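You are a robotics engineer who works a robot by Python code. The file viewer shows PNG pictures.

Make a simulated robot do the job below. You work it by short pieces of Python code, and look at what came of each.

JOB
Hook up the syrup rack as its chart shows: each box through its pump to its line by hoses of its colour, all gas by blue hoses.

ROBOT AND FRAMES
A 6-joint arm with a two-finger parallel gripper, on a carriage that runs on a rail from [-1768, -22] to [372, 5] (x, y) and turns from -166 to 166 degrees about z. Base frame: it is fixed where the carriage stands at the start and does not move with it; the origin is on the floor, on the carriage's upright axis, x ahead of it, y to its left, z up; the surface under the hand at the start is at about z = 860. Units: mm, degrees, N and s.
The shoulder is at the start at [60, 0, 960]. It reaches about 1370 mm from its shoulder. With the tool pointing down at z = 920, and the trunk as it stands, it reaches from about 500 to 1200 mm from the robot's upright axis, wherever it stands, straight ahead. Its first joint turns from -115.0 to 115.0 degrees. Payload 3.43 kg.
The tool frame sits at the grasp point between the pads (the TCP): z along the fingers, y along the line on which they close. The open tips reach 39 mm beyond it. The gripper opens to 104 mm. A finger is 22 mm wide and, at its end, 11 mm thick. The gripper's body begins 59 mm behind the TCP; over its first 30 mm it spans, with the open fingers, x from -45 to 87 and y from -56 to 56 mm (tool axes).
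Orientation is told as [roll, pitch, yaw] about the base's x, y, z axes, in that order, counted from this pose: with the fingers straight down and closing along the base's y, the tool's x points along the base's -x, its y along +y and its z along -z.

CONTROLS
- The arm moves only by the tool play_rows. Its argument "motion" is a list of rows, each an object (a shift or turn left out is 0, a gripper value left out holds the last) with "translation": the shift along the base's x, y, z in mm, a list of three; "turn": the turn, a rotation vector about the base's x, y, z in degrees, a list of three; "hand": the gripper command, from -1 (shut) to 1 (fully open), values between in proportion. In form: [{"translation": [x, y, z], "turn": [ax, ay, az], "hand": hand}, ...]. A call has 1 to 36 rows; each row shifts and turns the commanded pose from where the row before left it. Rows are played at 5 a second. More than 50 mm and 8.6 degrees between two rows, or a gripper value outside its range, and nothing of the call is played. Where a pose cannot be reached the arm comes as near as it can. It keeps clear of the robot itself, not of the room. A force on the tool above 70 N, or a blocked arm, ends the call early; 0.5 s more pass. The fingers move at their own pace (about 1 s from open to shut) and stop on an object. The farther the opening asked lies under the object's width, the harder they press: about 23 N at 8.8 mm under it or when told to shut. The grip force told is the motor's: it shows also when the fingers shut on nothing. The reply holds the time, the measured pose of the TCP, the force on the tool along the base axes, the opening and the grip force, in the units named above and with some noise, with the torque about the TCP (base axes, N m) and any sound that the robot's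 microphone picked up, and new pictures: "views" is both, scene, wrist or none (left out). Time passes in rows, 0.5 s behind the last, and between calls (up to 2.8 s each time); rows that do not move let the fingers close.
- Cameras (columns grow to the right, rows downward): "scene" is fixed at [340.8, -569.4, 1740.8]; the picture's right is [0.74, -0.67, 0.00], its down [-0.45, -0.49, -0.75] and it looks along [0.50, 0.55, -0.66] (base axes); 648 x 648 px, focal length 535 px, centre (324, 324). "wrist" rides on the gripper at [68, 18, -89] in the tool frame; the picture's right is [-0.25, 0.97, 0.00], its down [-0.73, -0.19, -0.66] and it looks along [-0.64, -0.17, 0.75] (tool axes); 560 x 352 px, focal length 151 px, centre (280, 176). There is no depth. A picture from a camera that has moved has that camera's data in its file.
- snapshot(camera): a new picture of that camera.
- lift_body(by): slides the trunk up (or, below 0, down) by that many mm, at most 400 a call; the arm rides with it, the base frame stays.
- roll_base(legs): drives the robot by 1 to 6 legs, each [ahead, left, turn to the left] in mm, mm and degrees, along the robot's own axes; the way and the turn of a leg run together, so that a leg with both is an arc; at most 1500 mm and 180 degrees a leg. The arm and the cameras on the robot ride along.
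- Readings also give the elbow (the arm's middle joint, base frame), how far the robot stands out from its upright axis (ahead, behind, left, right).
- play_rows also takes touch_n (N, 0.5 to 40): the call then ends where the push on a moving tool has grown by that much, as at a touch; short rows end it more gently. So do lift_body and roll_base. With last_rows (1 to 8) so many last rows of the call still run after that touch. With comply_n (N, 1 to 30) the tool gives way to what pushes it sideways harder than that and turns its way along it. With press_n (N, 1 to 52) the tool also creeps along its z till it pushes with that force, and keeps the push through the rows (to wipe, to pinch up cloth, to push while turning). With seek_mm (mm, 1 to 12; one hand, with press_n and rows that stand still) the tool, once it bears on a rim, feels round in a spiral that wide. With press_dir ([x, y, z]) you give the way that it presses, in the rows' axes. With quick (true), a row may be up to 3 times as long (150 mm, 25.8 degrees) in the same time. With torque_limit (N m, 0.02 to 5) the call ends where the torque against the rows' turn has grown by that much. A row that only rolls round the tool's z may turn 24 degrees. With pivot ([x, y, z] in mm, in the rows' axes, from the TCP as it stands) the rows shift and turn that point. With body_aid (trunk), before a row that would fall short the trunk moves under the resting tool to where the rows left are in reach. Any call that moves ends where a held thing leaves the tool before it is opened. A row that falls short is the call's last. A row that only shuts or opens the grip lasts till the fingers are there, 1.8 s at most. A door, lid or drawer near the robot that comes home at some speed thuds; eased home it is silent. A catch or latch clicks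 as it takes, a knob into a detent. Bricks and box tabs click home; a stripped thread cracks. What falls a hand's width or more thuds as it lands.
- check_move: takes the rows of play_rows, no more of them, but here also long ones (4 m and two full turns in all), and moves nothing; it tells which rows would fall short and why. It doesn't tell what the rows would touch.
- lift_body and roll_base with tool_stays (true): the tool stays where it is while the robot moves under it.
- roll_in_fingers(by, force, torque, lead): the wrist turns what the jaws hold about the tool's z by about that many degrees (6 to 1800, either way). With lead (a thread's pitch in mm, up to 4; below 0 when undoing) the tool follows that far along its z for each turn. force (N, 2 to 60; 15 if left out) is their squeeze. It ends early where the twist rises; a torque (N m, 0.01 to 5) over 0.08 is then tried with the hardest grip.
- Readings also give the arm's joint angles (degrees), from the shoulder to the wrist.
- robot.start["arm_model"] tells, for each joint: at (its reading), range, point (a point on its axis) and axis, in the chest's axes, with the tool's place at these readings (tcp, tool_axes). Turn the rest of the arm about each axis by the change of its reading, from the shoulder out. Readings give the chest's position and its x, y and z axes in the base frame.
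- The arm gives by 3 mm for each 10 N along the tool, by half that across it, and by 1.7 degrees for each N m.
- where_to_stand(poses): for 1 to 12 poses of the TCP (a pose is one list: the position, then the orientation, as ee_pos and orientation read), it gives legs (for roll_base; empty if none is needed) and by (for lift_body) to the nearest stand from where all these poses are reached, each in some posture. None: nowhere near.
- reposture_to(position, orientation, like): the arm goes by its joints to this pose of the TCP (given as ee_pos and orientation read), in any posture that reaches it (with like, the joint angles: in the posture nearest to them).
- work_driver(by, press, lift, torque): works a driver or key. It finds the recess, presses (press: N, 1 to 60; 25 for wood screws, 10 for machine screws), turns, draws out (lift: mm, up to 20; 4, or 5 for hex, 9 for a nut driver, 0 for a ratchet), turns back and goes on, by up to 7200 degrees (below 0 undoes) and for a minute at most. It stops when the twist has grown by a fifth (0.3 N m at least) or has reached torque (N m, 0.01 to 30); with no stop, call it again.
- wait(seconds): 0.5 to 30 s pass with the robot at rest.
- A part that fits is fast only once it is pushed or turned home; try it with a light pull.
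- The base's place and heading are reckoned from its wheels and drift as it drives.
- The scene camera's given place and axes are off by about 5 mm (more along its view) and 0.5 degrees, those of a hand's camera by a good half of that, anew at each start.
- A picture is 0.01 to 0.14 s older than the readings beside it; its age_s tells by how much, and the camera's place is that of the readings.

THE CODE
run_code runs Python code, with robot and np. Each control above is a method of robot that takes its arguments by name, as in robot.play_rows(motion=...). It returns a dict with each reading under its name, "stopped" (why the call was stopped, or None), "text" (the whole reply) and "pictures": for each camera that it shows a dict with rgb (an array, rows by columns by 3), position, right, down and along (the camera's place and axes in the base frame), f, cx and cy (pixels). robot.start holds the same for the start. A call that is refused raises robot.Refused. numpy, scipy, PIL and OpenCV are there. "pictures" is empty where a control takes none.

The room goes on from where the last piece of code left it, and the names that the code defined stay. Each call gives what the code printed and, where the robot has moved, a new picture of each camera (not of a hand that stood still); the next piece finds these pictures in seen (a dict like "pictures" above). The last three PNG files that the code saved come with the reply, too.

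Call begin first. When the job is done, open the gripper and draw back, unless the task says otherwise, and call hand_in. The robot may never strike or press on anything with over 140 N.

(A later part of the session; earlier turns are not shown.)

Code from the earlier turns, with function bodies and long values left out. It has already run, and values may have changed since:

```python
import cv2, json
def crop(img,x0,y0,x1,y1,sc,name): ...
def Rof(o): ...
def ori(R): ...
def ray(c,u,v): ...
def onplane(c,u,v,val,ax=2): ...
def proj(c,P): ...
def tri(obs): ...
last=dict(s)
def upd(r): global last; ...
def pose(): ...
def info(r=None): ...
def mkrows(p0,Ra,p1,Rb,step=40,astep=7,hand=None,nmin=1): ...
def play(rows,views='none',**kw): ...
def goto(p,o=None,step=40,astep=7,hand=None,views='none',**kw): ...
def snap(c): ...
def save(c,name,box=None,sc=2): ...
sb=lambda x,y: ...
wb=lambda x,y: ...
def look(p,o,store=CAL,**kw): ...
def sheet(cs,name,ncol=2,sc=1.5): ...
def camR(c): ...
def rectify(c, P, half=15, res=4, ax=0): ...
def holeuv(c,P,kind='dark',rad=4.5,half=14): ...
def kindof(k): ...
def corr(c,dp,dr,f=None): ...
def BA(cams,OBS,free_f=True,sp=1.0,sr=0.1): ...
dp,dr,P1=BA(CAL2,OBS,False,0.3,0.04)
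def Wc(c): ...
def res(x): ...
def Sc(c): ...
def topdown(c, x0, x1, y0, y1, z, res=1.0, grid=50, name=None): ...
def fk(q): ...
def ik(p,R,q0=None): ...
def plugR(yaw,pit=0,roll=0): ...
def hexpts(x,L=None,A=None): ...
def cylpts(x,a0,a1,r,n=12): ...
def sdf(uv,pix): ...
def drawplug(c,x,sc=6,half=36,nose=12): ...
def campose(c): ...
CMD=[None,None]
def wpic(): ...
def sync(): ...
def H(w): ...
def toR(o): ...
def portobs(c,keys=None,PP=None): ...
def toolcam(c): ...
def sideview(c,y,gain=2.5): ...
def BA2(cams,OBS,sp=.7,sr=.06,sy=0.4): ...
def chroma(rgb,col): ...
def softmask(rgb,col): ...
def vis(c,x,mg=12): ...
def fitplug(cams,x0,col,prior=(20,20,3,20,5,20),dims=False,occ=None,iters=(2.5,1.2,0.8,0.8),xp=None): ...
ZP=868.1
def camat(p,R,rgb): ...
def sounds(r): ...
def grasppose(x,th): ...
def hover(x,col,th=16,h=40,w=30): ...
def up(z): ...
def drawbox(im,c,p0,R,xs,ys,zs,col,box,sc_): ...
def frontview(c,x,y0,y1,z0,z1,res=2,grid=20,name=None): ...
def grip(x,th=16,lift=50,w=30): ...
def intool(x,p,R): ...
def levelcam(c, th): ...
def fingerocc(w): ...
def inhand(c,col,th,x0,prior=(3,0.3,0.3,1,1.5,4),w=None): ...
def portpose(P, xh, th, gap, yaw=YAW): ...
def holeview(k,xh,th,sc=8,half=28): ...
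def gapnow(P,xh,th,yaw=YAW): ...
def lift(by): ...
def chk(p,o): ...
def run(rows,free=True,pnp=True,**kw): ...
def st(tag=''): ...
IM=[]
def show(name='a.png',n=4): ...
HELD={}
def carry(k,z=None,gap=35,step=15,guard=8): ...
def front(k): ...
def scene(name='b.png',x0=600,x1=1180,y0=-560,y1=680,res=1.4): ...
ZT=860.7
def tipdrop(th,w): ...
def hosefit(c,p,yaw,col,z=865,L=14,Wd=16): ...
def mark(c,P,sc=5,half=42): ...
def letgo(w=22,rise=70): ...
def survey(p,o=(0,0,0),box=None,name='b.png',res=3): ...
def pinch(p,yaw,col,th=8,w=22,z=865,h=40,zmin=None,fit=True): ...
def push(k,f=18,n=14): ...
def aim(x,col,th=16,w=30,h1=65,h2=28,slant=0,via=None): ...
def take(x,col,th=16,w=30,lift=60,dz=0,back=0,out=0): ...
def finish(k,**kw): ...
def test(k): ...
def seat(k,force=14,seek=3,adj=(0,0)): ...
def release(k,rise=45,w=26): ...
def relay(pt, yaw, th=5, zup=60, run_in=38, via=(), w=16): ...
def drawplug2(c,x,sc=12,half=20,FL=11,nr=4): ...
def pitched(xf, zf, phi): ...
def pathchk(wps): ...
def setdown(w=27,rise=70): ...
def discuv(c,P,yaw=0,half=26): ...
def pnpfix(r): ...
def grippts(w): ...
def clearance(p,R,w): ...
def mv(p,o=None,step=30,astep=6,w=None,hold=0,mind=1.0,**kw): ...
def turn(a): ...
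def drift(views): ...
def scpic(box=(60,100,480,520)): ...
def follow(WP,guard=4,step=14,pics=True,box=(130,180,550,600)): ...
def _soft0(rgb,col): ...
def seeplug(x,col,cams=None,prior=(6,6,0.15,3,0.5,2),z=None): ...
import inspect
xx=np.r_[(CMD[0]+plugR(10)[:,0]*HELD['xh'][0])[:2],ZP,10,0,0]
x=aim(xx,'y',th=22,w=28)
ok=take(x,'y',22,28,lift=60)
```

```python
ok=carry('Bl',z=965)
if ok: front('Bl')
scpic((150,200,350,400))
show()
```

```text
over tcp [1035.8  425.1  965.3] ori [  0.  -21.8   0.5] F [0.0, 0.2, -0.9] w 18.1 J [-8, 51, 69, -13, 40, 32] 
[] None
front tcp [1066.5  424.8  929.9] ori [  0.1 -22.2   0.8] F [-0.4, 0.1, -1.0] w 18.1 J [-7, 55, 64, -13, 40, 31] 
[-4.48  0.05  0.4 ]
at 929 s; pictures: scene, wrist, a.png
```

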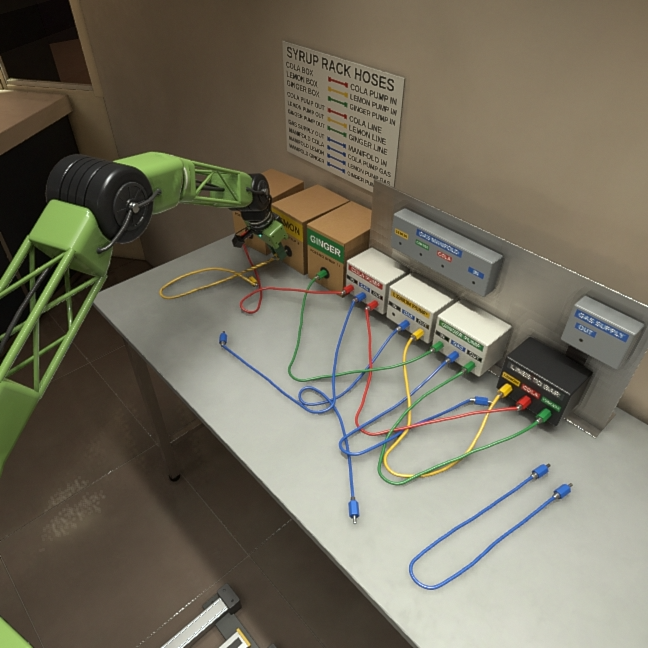

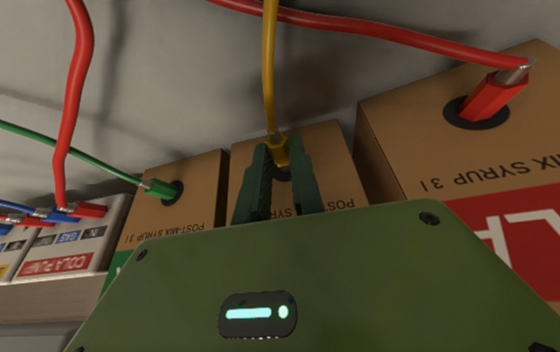

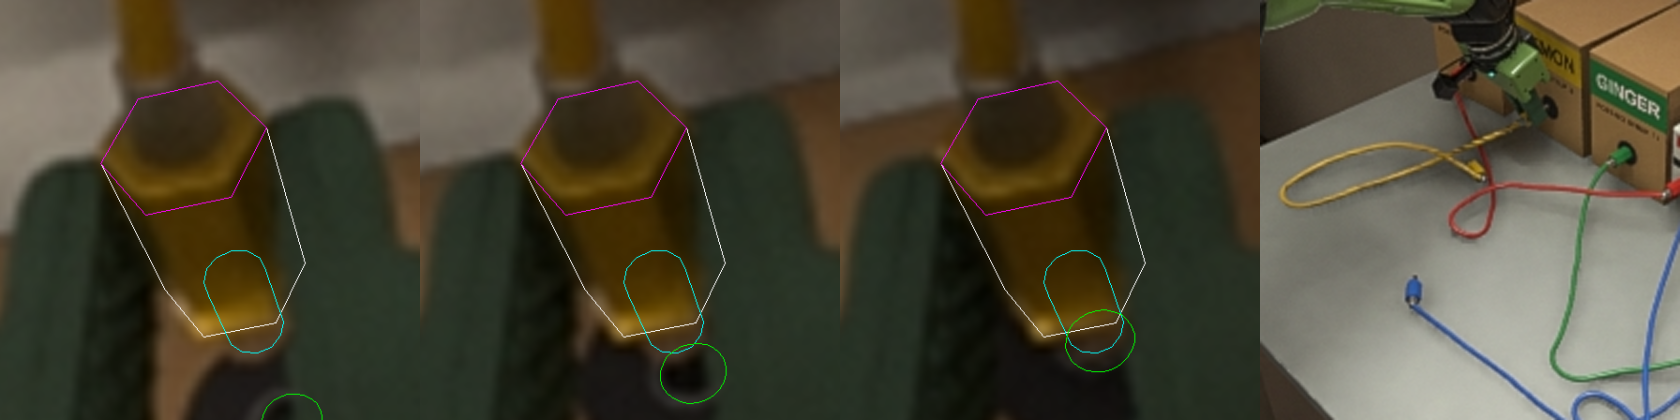

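```python
P1['Bl']=P1['Bl']+[0,-1.1,0]
ok=finish('Bl',force=13);print(ok)
scpic((150,200,350,400))
show()
```

```text
trim [-3.04  0.67  0.41]
STOPPED stopped in row 5: it sank and bears again, or is held from two sides; the commanded pose is now the measured one
seat Bl [ 9.62  0.31 -2.42] snap False ['mean force: [-5.12, 0.62, -1.73]', 'the tool went since the first touch: [5.9, 0.2, 1.3]']
 tcp [1081.7  424.3  928.7] ori [  0.  -19.2   0.7] F [-1.8, 0.7, -0.8] w 18.1 J [-7, 57, 59, -10, 46, 28] STOP
    ['heard: snap']
push tcp [1091.1  424.3  929. ] ori [ -0.1 -20.    0.6] F [-1.0, 1.3, 0.2] w 18.1 J [-7, 57, 57, -10, 46, 28] STOP
[19.26  0.2  -1.7 ]
pull held True [19.23  0.22 -1.74] push True [19.22  0.21 -1.07]
clear tcp [1082.1  423.8  973.7] ori [  0.1 -21.6   0.6] F [-0.1, -0.7, 0.8] w 26.0 J [-7, 54, 59, -11, 46, 29] 
True
at 942 s; pictures: scene, wrist, a.png
```

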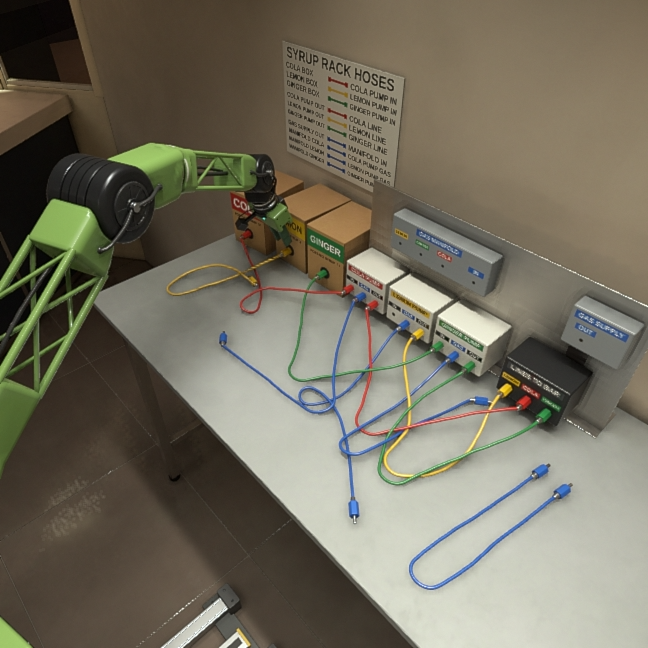

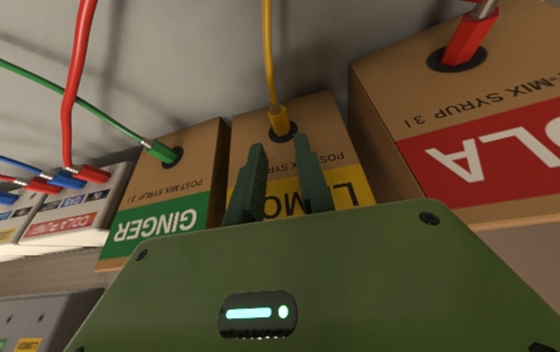

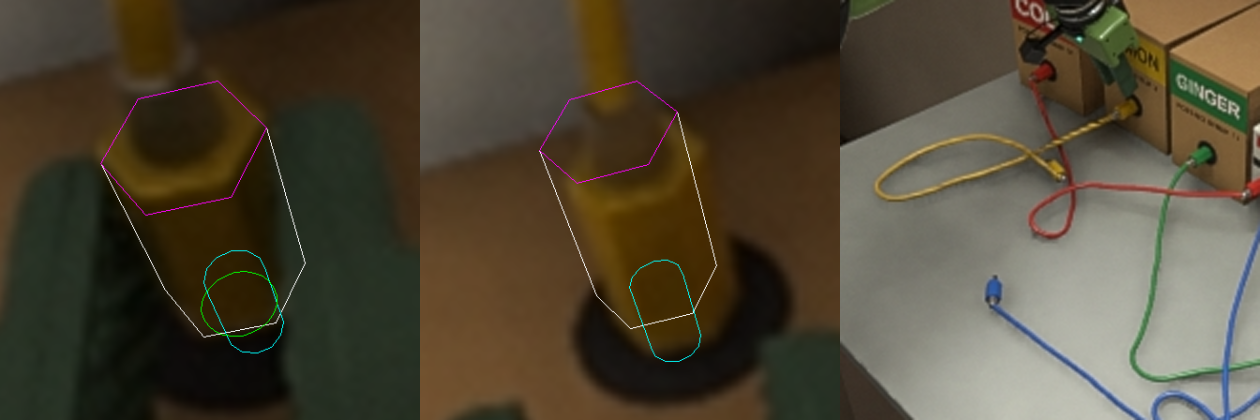

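```python
P1['Bl']=P1['Bl']+[6,0,0]
mv(CMD[0]+[-60,0,50],[0,-12,0],step=15)
c=survey([900,420,1030],(0,8,0),box=(720,1130,230,620),res=2.3)
scpic((150,220,330,400))
show()
```

```text
at 945 s; pictures: scene, wrist, b.png, a.png
```

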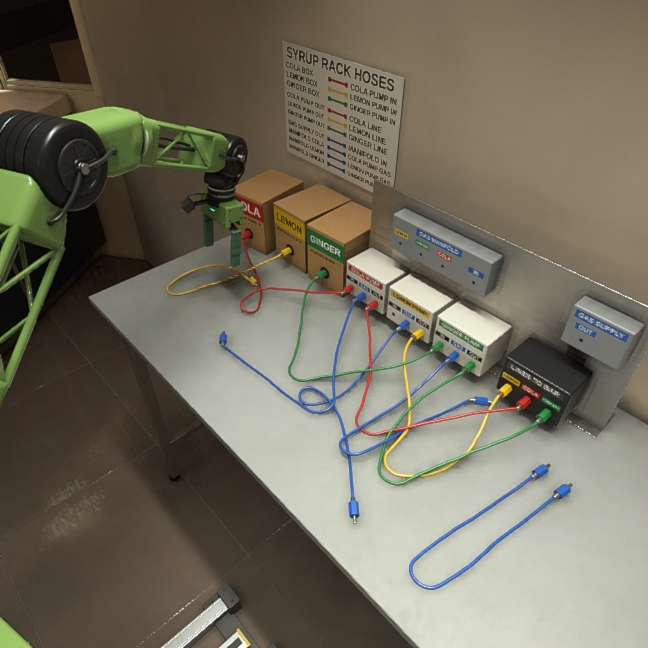

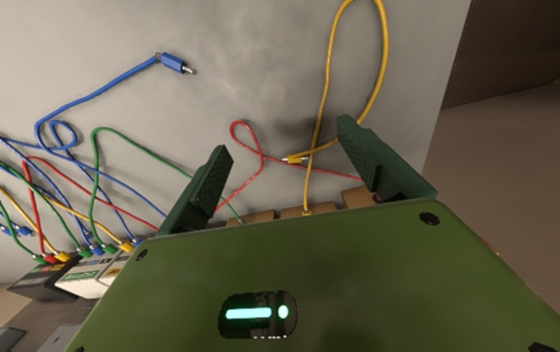

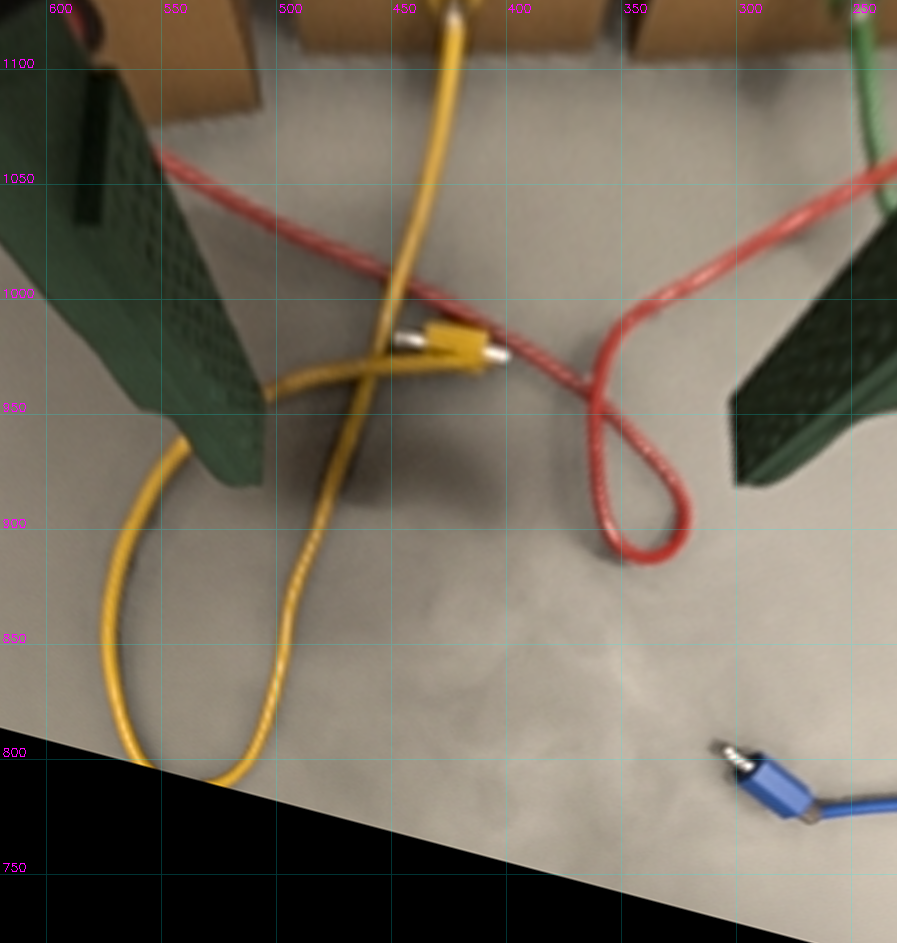

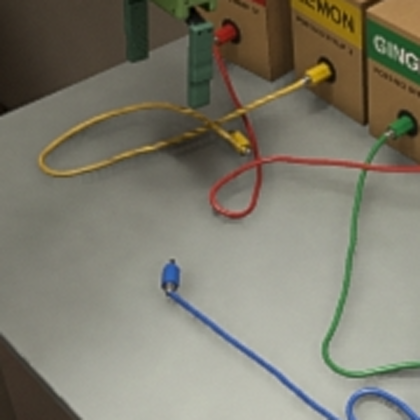

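```python
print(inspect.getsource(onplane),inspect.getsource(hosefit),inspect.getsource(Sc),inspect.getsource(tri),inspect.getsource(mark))
c1=mv([960,480,1020],[0,-6,-80],w=104,hold=1)['c']
c2=mv([910,500,1010],[0,-6,-80],hold=1)['c']
from PIL import Image
Image.fromarray(np.vstack([cv2.resize(c['rgb'],None,fx=2,fy=2,interpolation=cv2.INTER_CUBIC) for c in (c1,c2)])).save('b.png')
st()
```

```text
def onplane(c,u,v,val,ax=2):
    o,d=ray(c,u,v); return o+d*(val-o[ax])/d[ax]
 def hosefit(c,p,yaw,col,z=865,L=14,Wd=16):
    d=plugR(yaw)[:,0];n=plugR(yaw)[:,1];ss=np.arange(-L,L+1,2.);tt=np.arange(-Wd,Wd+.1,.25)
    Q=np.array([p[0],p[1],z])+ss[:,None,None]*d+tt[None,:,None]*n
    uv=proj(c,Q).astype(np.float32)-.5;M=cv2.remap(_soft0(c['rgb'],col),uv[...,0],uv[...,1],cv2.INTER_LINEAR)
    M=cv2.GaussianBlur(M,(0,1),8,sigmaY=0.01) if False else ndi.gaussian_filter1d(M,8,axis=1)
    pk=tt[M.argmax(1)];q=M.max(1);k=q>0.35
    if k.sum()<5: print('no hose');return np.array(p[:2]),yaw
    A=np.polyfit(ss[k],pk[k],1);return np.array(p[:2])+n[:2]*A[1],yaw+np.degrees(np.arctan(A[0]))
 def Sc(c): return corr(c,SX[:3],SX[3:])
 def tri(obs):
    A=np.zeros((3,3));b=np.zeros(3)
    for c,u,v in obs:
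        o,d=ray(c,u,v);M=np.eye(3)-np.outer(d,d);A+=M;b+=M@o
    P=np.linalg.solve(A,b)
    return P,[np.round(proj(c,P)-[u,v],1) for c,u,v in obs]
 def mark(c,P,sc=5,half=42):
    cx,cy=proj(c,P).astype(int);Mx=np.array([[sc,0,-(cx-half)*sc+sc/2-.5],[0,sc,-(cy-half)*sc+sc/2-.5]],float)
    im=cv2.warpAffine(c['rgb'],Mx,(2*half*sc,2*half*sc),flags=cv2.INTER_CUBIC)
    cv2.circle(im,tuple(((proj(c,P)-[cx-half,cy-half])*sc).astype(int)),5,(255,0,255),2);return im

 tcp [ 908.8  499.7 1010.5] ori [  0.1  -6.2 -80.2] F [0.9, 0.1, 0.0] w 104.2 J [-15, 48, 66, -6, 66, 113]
at 949 s; pictures: scene, wrist, b.png
```

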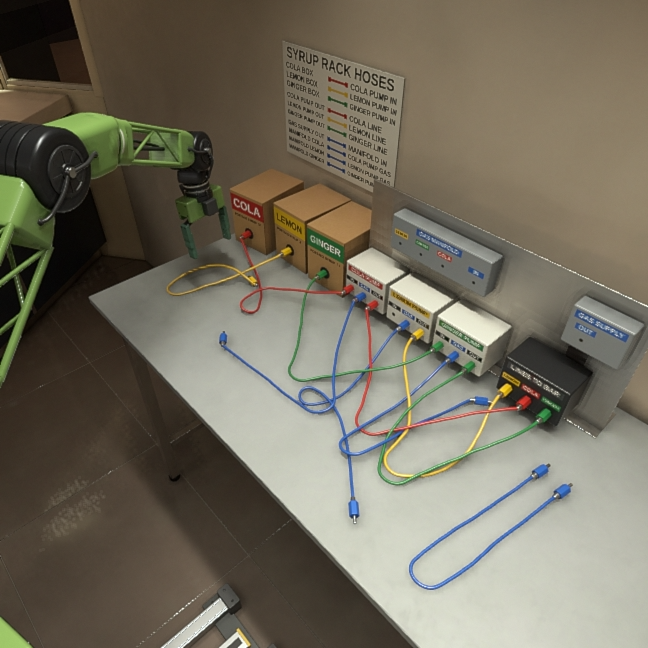

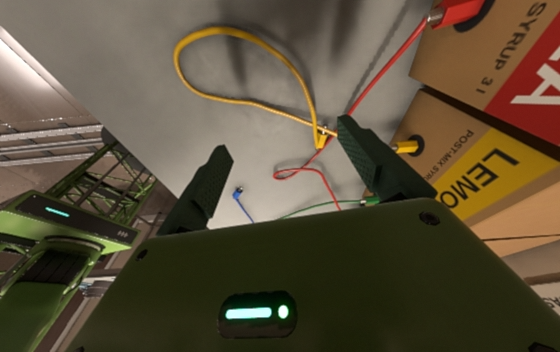

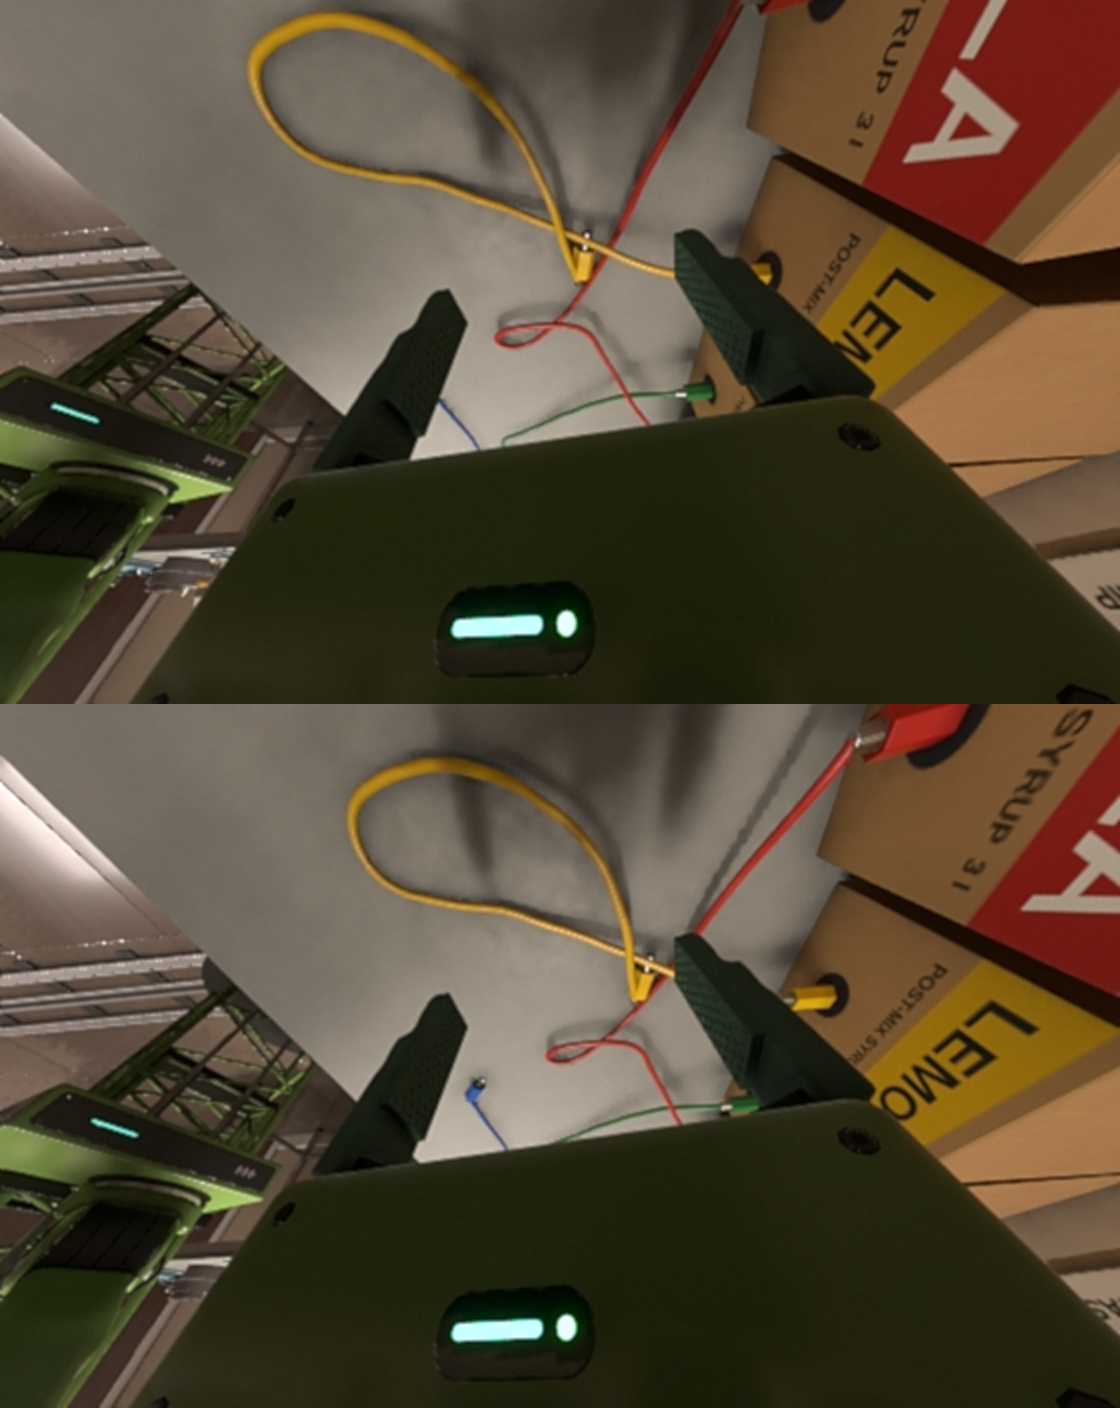

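```python
from scipy.interpolate import interp1d
def curvetri(ca,A,cb,B,zr=(860,1000)):
    B=np.array(B,float);s=np.r_[0,np.cumsum(np.linalg.norm(np.diff(B,axis=0),axis=1))]
    Bf=interp1d(s,B,axis=0,kind='quadratic')(np.linspace(0,s[-1],400));out=[]
    for u,v in A:
        zs=np.arange(*zr,0.5);Q=np.array([onplane(ca,u,v,z) for z in zs]);uv=proj(cb,Q)
        d=np.linalg.norm(uv[:,None]-Bf[None],axis=2).min(1);i=d.argmin();out.append(Q[i]);print(Q[i].round(1),d[i].round(2))
    return np.array(out)
A=np.array([(575,268),(562,235),(545,190),(520,145),(490,100),(450,65),(400,35),(350,20)])/2
B=np.array([(637,290),(630,246),(620,201),(600,161),(570,121),(520,84),(470,63),(420,62),(370,85)])/2
Q=curvetri(c1,A,c2,B)
s=Sc(snap('scene'))
im=cv2.resize(s['rgb'][240:320,160:280],None,fx=8,fy=8,interpolation=cv2.INTER_CUBIC)
for q in Q: cv2.circle(im,tuple(((proj(s,q)-[160,240])*8).astype(int)),4,(255,0,255),1)
Image.fromarray(im).save('a.png')
```

```text
[971.2 427.4 882. ] 0.19
[962.3 460.  890. ] 0.22
[953.4 492.6 895. ] 0.17
[941.8 518.2 897.5] 0.15
[926.7 536.8 879.5] 0.1
[908.7 552.4 878. ] 0.07
[881.4 565.1 860.5] 0.15
[864.  571.6 875. ] 0.01
at 949 s; pictures: a.png
```

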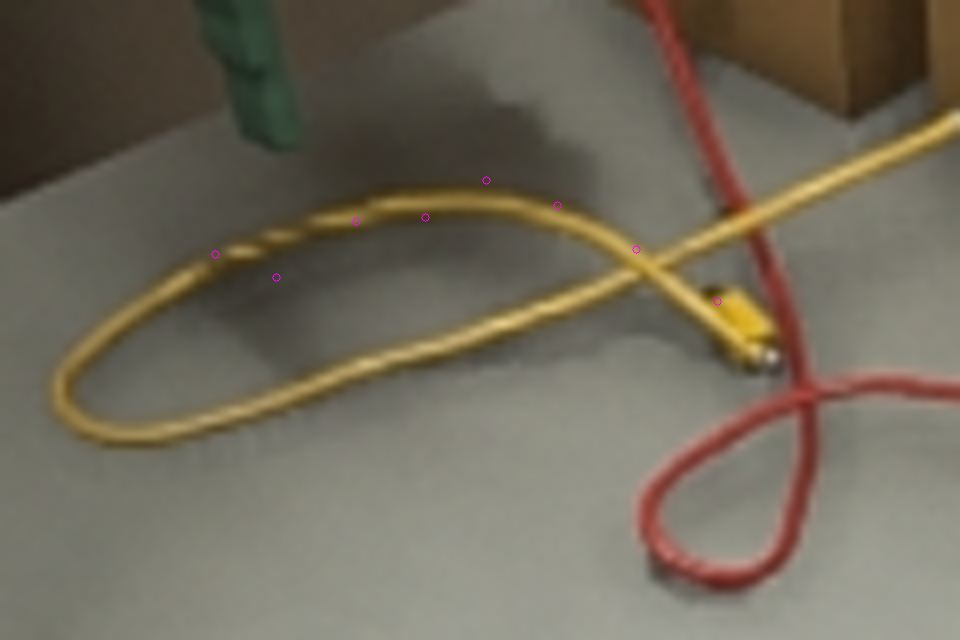

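```python
mv([950,492,1000],[0,-6,-73],w=20)
ok=pinch([954,489],-73,'y',th=6,w=20,z=892,zmin=882,fit=False);print(ok)
zp=CMD[0][2]
if ok:
    mv(CMD[0]+[-25,5,20],step=6);mv(CMD[0]+[0,0,45],step=8,hold=2);st();scpic((150,200,330,380))
show()
```

```text
hose [954. 489.] -73
down -0.3 tcp [954.2 488.1 906.9] ori [  0.1  -6.2 -73. ] F [0.3, -0.3, -0.1] w 20.2 J [-13, 55, 64, -6, 61, 105] 
pinch tcp [954.4 488.4 905.9] ori [ -0.3  -5.7 -73. ] F [-0.6, 0.3, 0.4] w 5.2 J [-12, 55, 63, -6, 61, 105] 
True
 tcp [930.8 493.  969.2] ori [ -0.1  -5.8 -73. ] F [0.0, -0.2, -0.9] w 5.2 J [-13, 51, 65, -6, 64, 105]
at 960 s; pictures: scene, wrist, a.png
```

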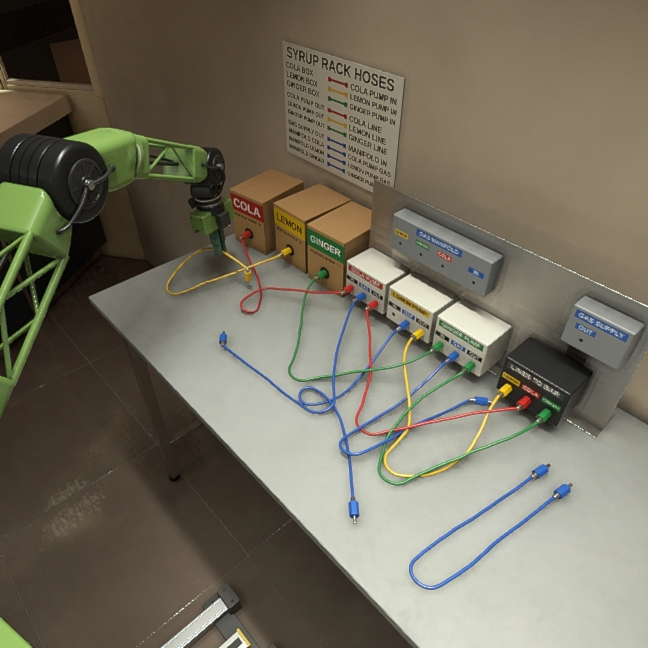

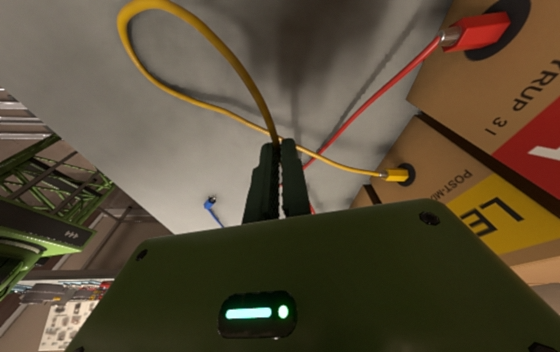

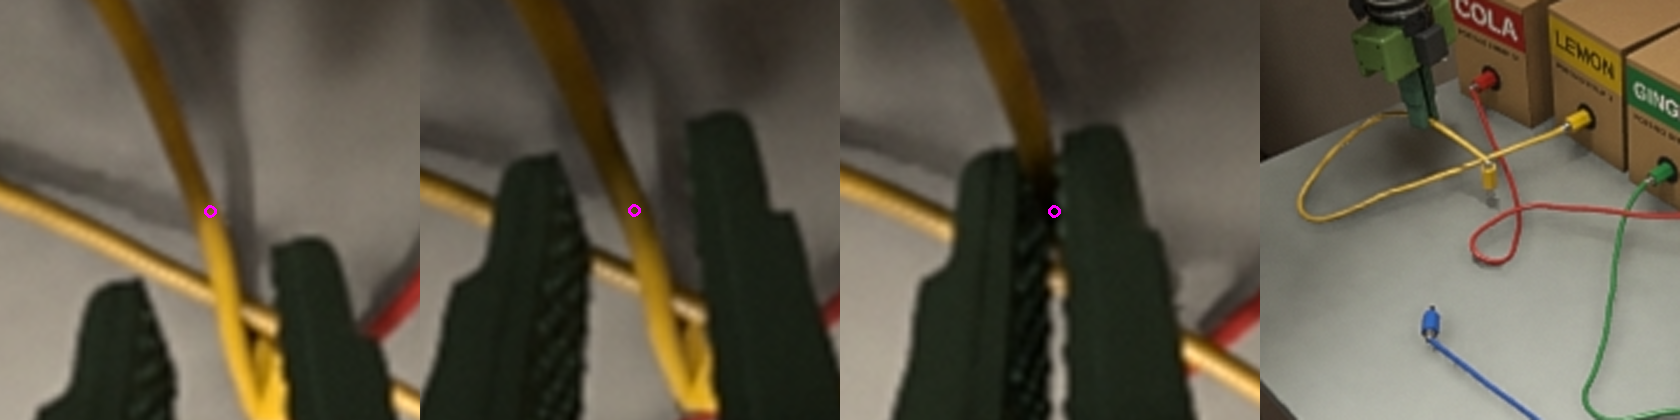

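```python
zh=CMD[0][2]
mv(CMD[0]+[-20,0,55],step=10)
follow([([852,300,zh+55],[0,-6,-77])],guard=4,box=(150,220,350,420))
mv([852,300,zh+8],step=6,hold=5);scpic((150,220,350,420))
mv([851,304,zh-12],step=4)
mv([843,338,zh-50],step=4)
r=mv([840,348,ZT+tipdrop(6,5)+4],step=4,touch_n=3);st('laid');scpic((150,220,350,420))
letgo(w=16)
c=survey([850,290,1030],(0,0,-45),box=(700,1050,100,560),res=2)
scpic((150,220,350,420))
show()
```

```text
wp tcp [ 852.6  300.3 1023.7] ori [  0.3  -6.1 -76.9] F [-0.2, 0.2, -0.7] w 5.2 J [-5, 37, 90, -7, 53, 102] 
laid tcp [839.5 348.  888.7] ori [ -0.   -5.8 -76.9] F [0.8, 0.1, 0.9] w 5.2 J [-8, 44, 94, -8, 42, 107]
at 982 s; pictures: scene, wrist, b.png, a.png
```

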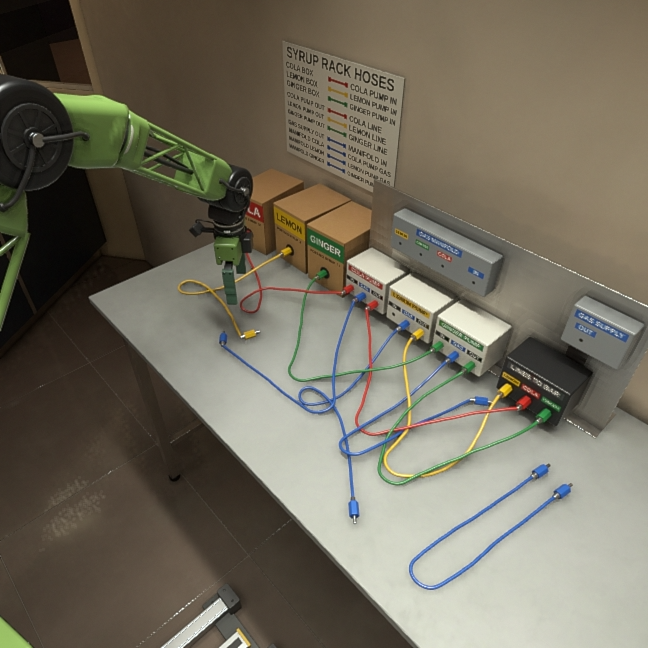

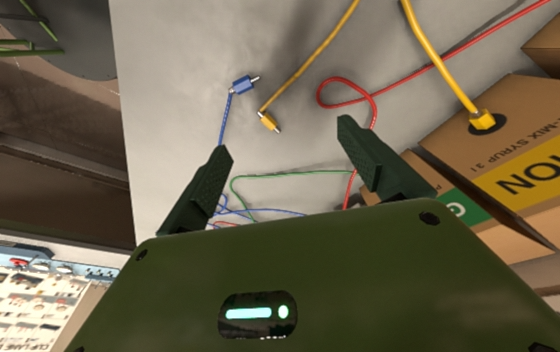

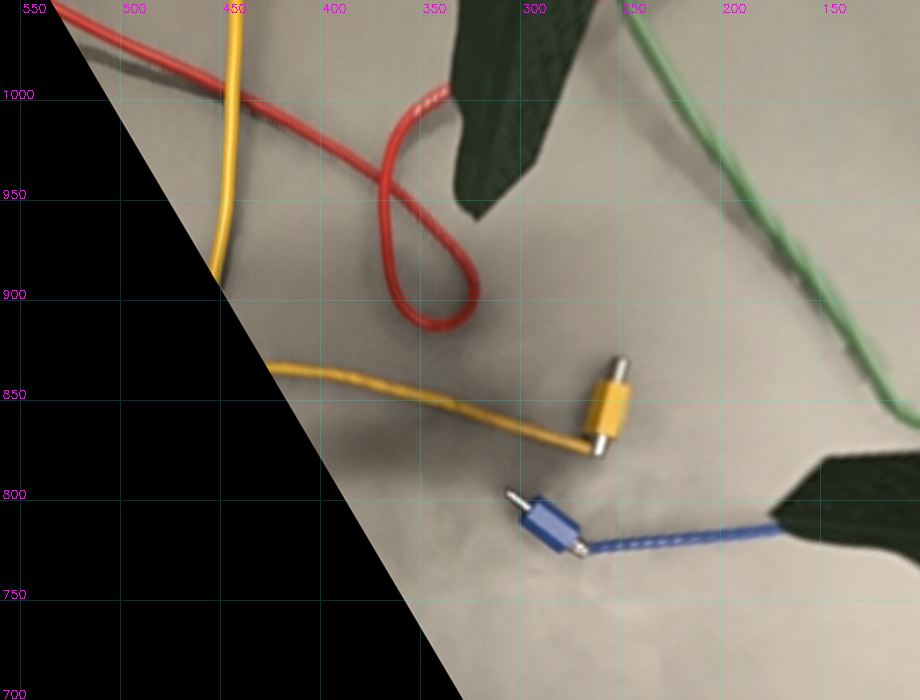

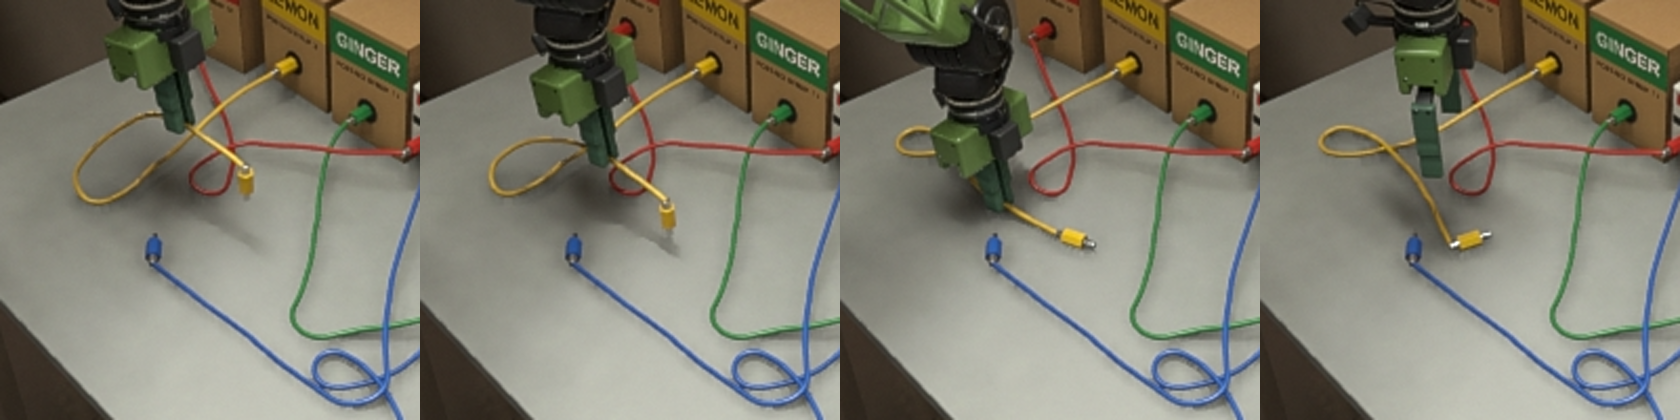

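```python
mv([838,257,1000],[0,-16,-13],w=28)
x=aim([846,255,ZP,-13,0,0],'y',th=16,w=28)
show()
```

```text
fit [844.27 255.41 868.07 -13.87  -0.06   1.54] 0.196
fit [844.11 255.97 868.04 -13.7   -0.05   0.62] 0.297
aim tcp [838.8 256.8 915.2] ori [  0.2 -15.8 -13.7] F [-0.3, 0.2, -0.8] w 28.0 J [-3, 38, 106, -21, 23, 52]
at 987 s; pictures: scene, wrist, a.png
```

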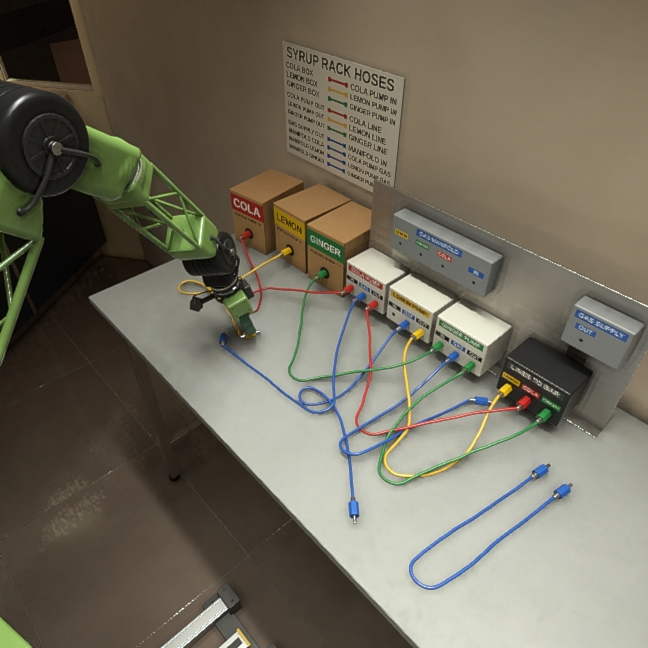

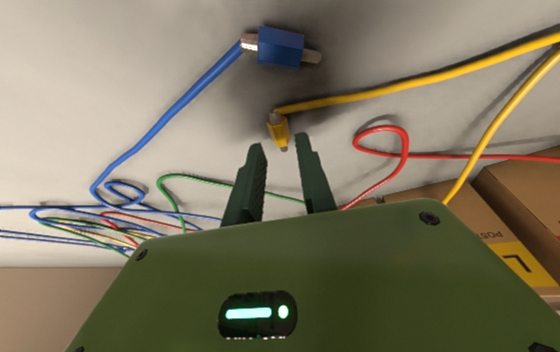

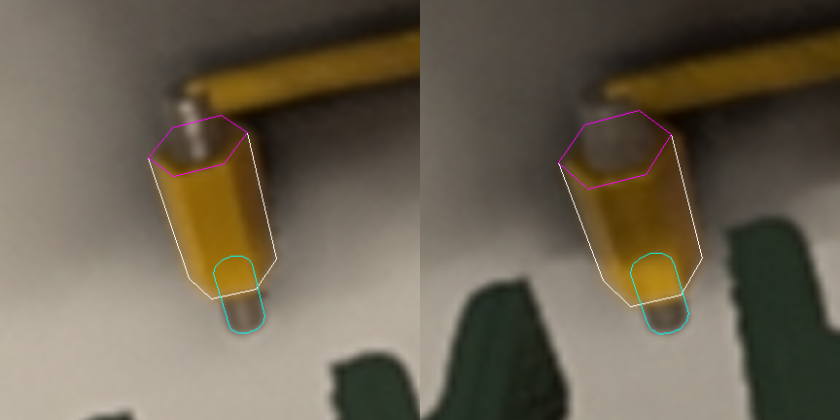

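```python
ok=take(x,'y',16,27,lift=70)
if ok:
    follow([([880,200,1040],[0,-16,-15]),([960,100,1030],[0,-16,-10])],guard=4,box=(160,220,430,450))
show()
```

```text
down tcp [837.7 256.8 889.8] ori [ -0.5 -16.1 -13.5] F [0.2, 0.3, -0.2] w 28.0 J [-3, 40, 107, -25, 21, 56] 
nominal 6.4 -19.9 in hand [  6.43   0.16 -19.98   0.01  -0.04   1.69] 0.33 w 18.7
lift tcp [838.6 256.8 958.9] ori [ -0.5 -16.1 -13.6] F [0.0, -0.6, 0.2] w 18.7 J [-3, 35, 104, -20, 27, 50] 
wp tcp [ 879.5  200.6 1040.5] ori [ -0.1 -16.2 -14.6] F [0.8, 0.5, 0.2] w 18.7 J [1, 32, 98, -13, 35, 39] 
wp tcp [ 959.8   99.7 1030.2] ori [ -0.  -16.1  -9.8] F [-0.4, 0.3, -0.5] w 18.7 J [9, 37, 90, -7, 37, 21]
at 999 s; pictures: scene, wrist, a.png
```

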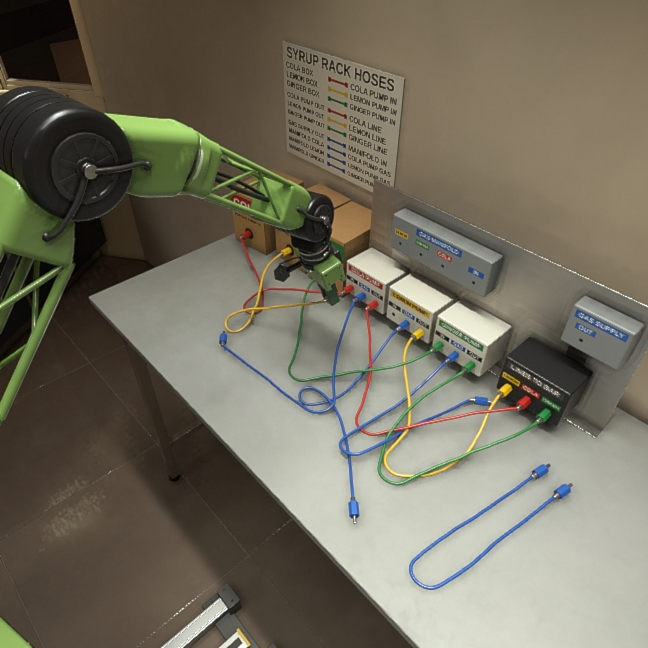

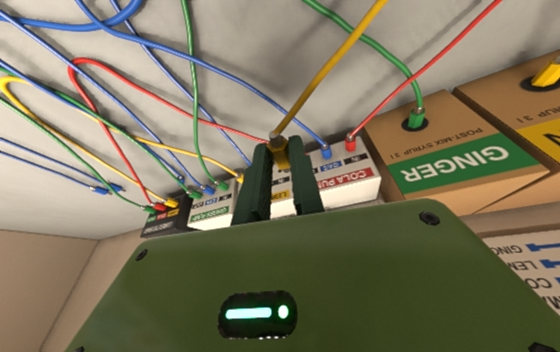

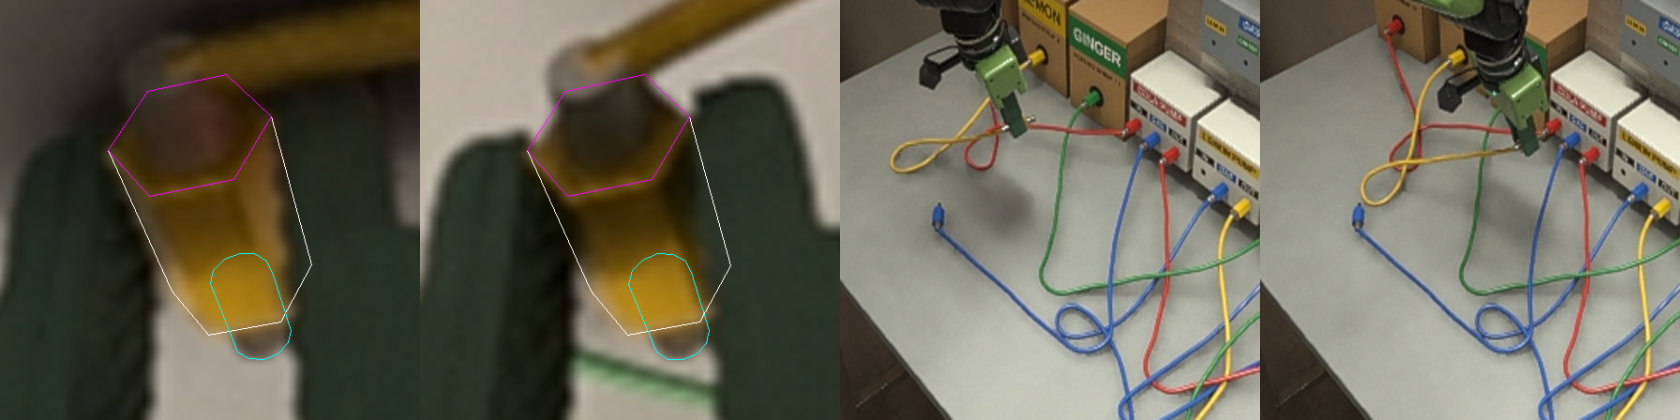

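```python
ok=carry('lIN',z=990)
if ok: front('lIN')
scpic((220,220,450,450))
show()
```

```text
over tcp [1045.3   38.7  989.2] ori [  0.2 -15.8   0.4] F [0.1, 0.3, 0.6] w 18.7 J [14, 45, 78, 0, 40, 1] 
[] None
front tcp [1075.1   39.7  938.8] ori [ -0.2 -16.1   0.9] F [-0.2, 0.2, 0.2] w 18.7 J [14, 49, 75, 0, 38, 0] 
[-5.05 -0.01  0.34]
at 1006 s; pictures: scene, wrist, a.png
```

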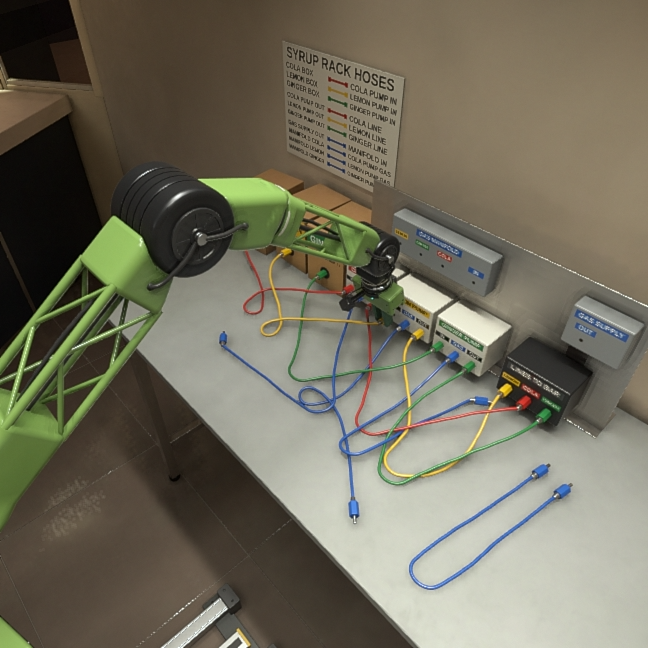

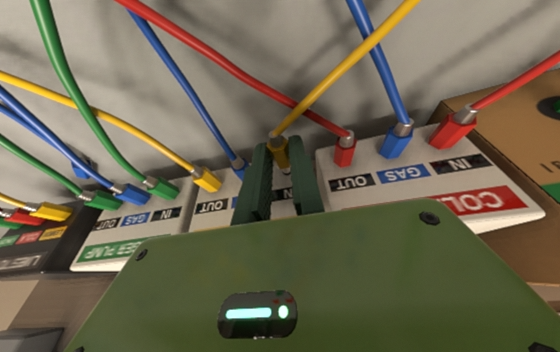

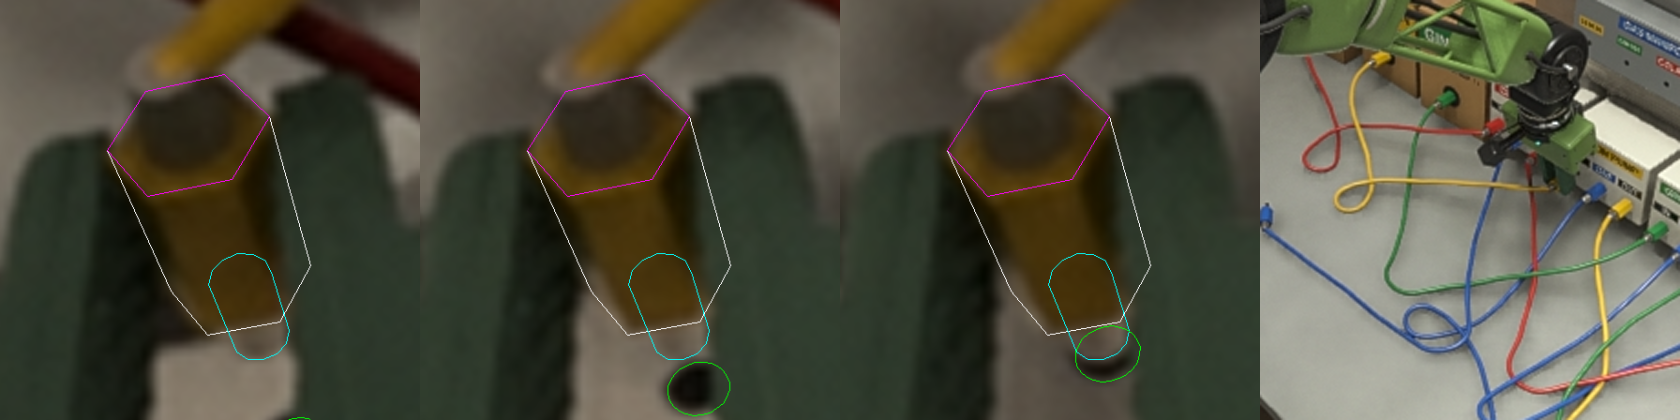

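```python
ok=finish('lIN',force=14,adj=(-0.8,0));print(ok)
scpic((220,220,450,450))
show()
```

```text
STOPPED stopped in row 5: it sank and bears again, or is held from two sides; the commanded pose is now the measured one
seat lIN [10.64  0.06  0.36] snap False ['mean force: [-4.8, -0.42, -0.28]', 'the tool went since the first touch: [8.7, 0.0, 1.4]']
 tcp [1091.9   39.9  940.4] ori [ -0.  -13.1   0.9] F [-1.2, -0.2, 2.7] w 18.7 J [14, 51, 70, 0, 45, 0] STOP
    ['heard: snap']
push tcp [1093.8   39.8  941.3] ori [ -0.  -12.9   0.8] F [-5.2, -0.2, 2.6] w 18.7 J [14, 51, 69, 0, 45, 0] STOP
[12.5  -0.08  1.07]
pull held True [11.96 -0.35  0.87] push True [12.56 -0.07  0.27]
clear tcp [1086.    39.9  984.8] ori [ -0.  -15.7   0.8] F [-0.1, 0.0, 0.1] w 26.0 J [14, 48, 71, 0, 44, 0] 
True
at 1019 s; pictures: scene, wrist, a.png
```

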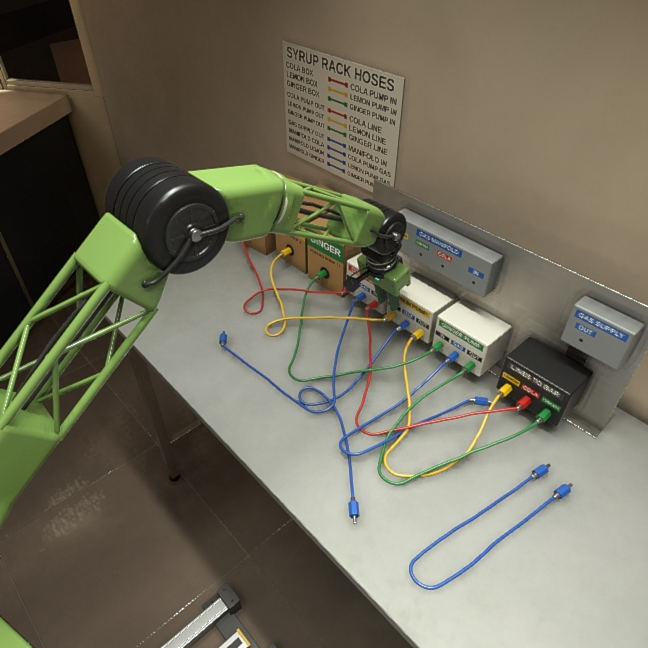

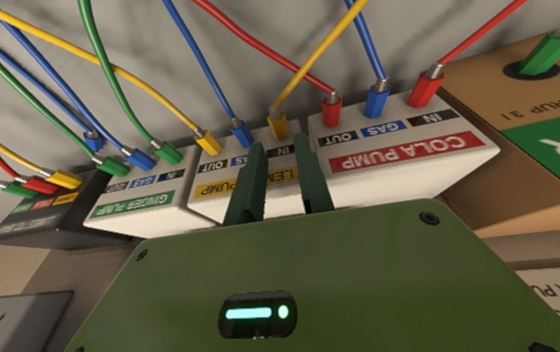

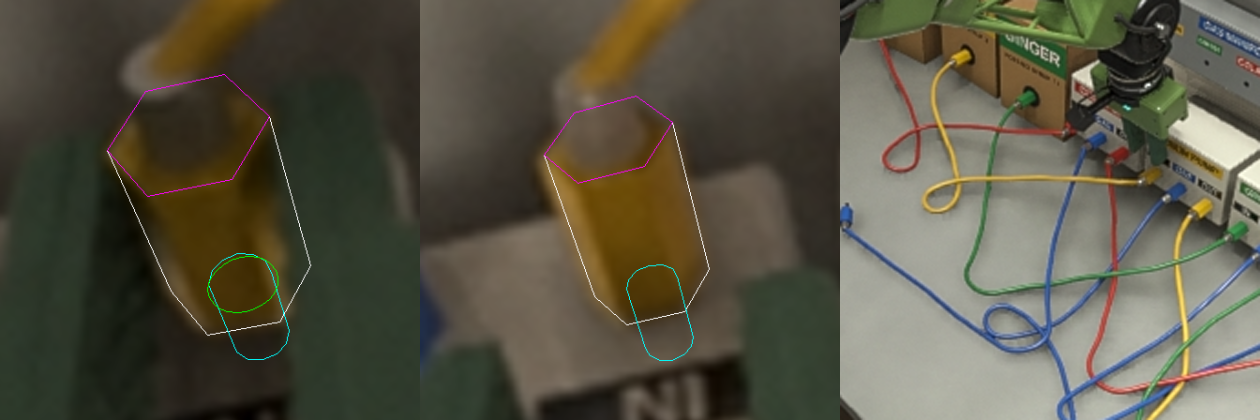

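```python
mv(CMD[0]+[-70,0,60],[0,-16,0],step=20)
cm=mv([1030,30,1150],[0,-30,0],w=104,hold=1)['c']
IM.append(cv2.resize(cm['rgb'],None,fx=2,fy=2,interpolation=cv2.INTER_CUBIC))
print(last['ports'],last.get('pnp'))
c=survey([800,90,1080],(0,8,0),box=(640,1130,-200,340),res=2)
show()
```

```text
['Mc', 'Mg', 'Ml'] [-0.15 -0.08 -0.05]
at 1024 s; pictures: scene, wrist, b.png, a.png
```

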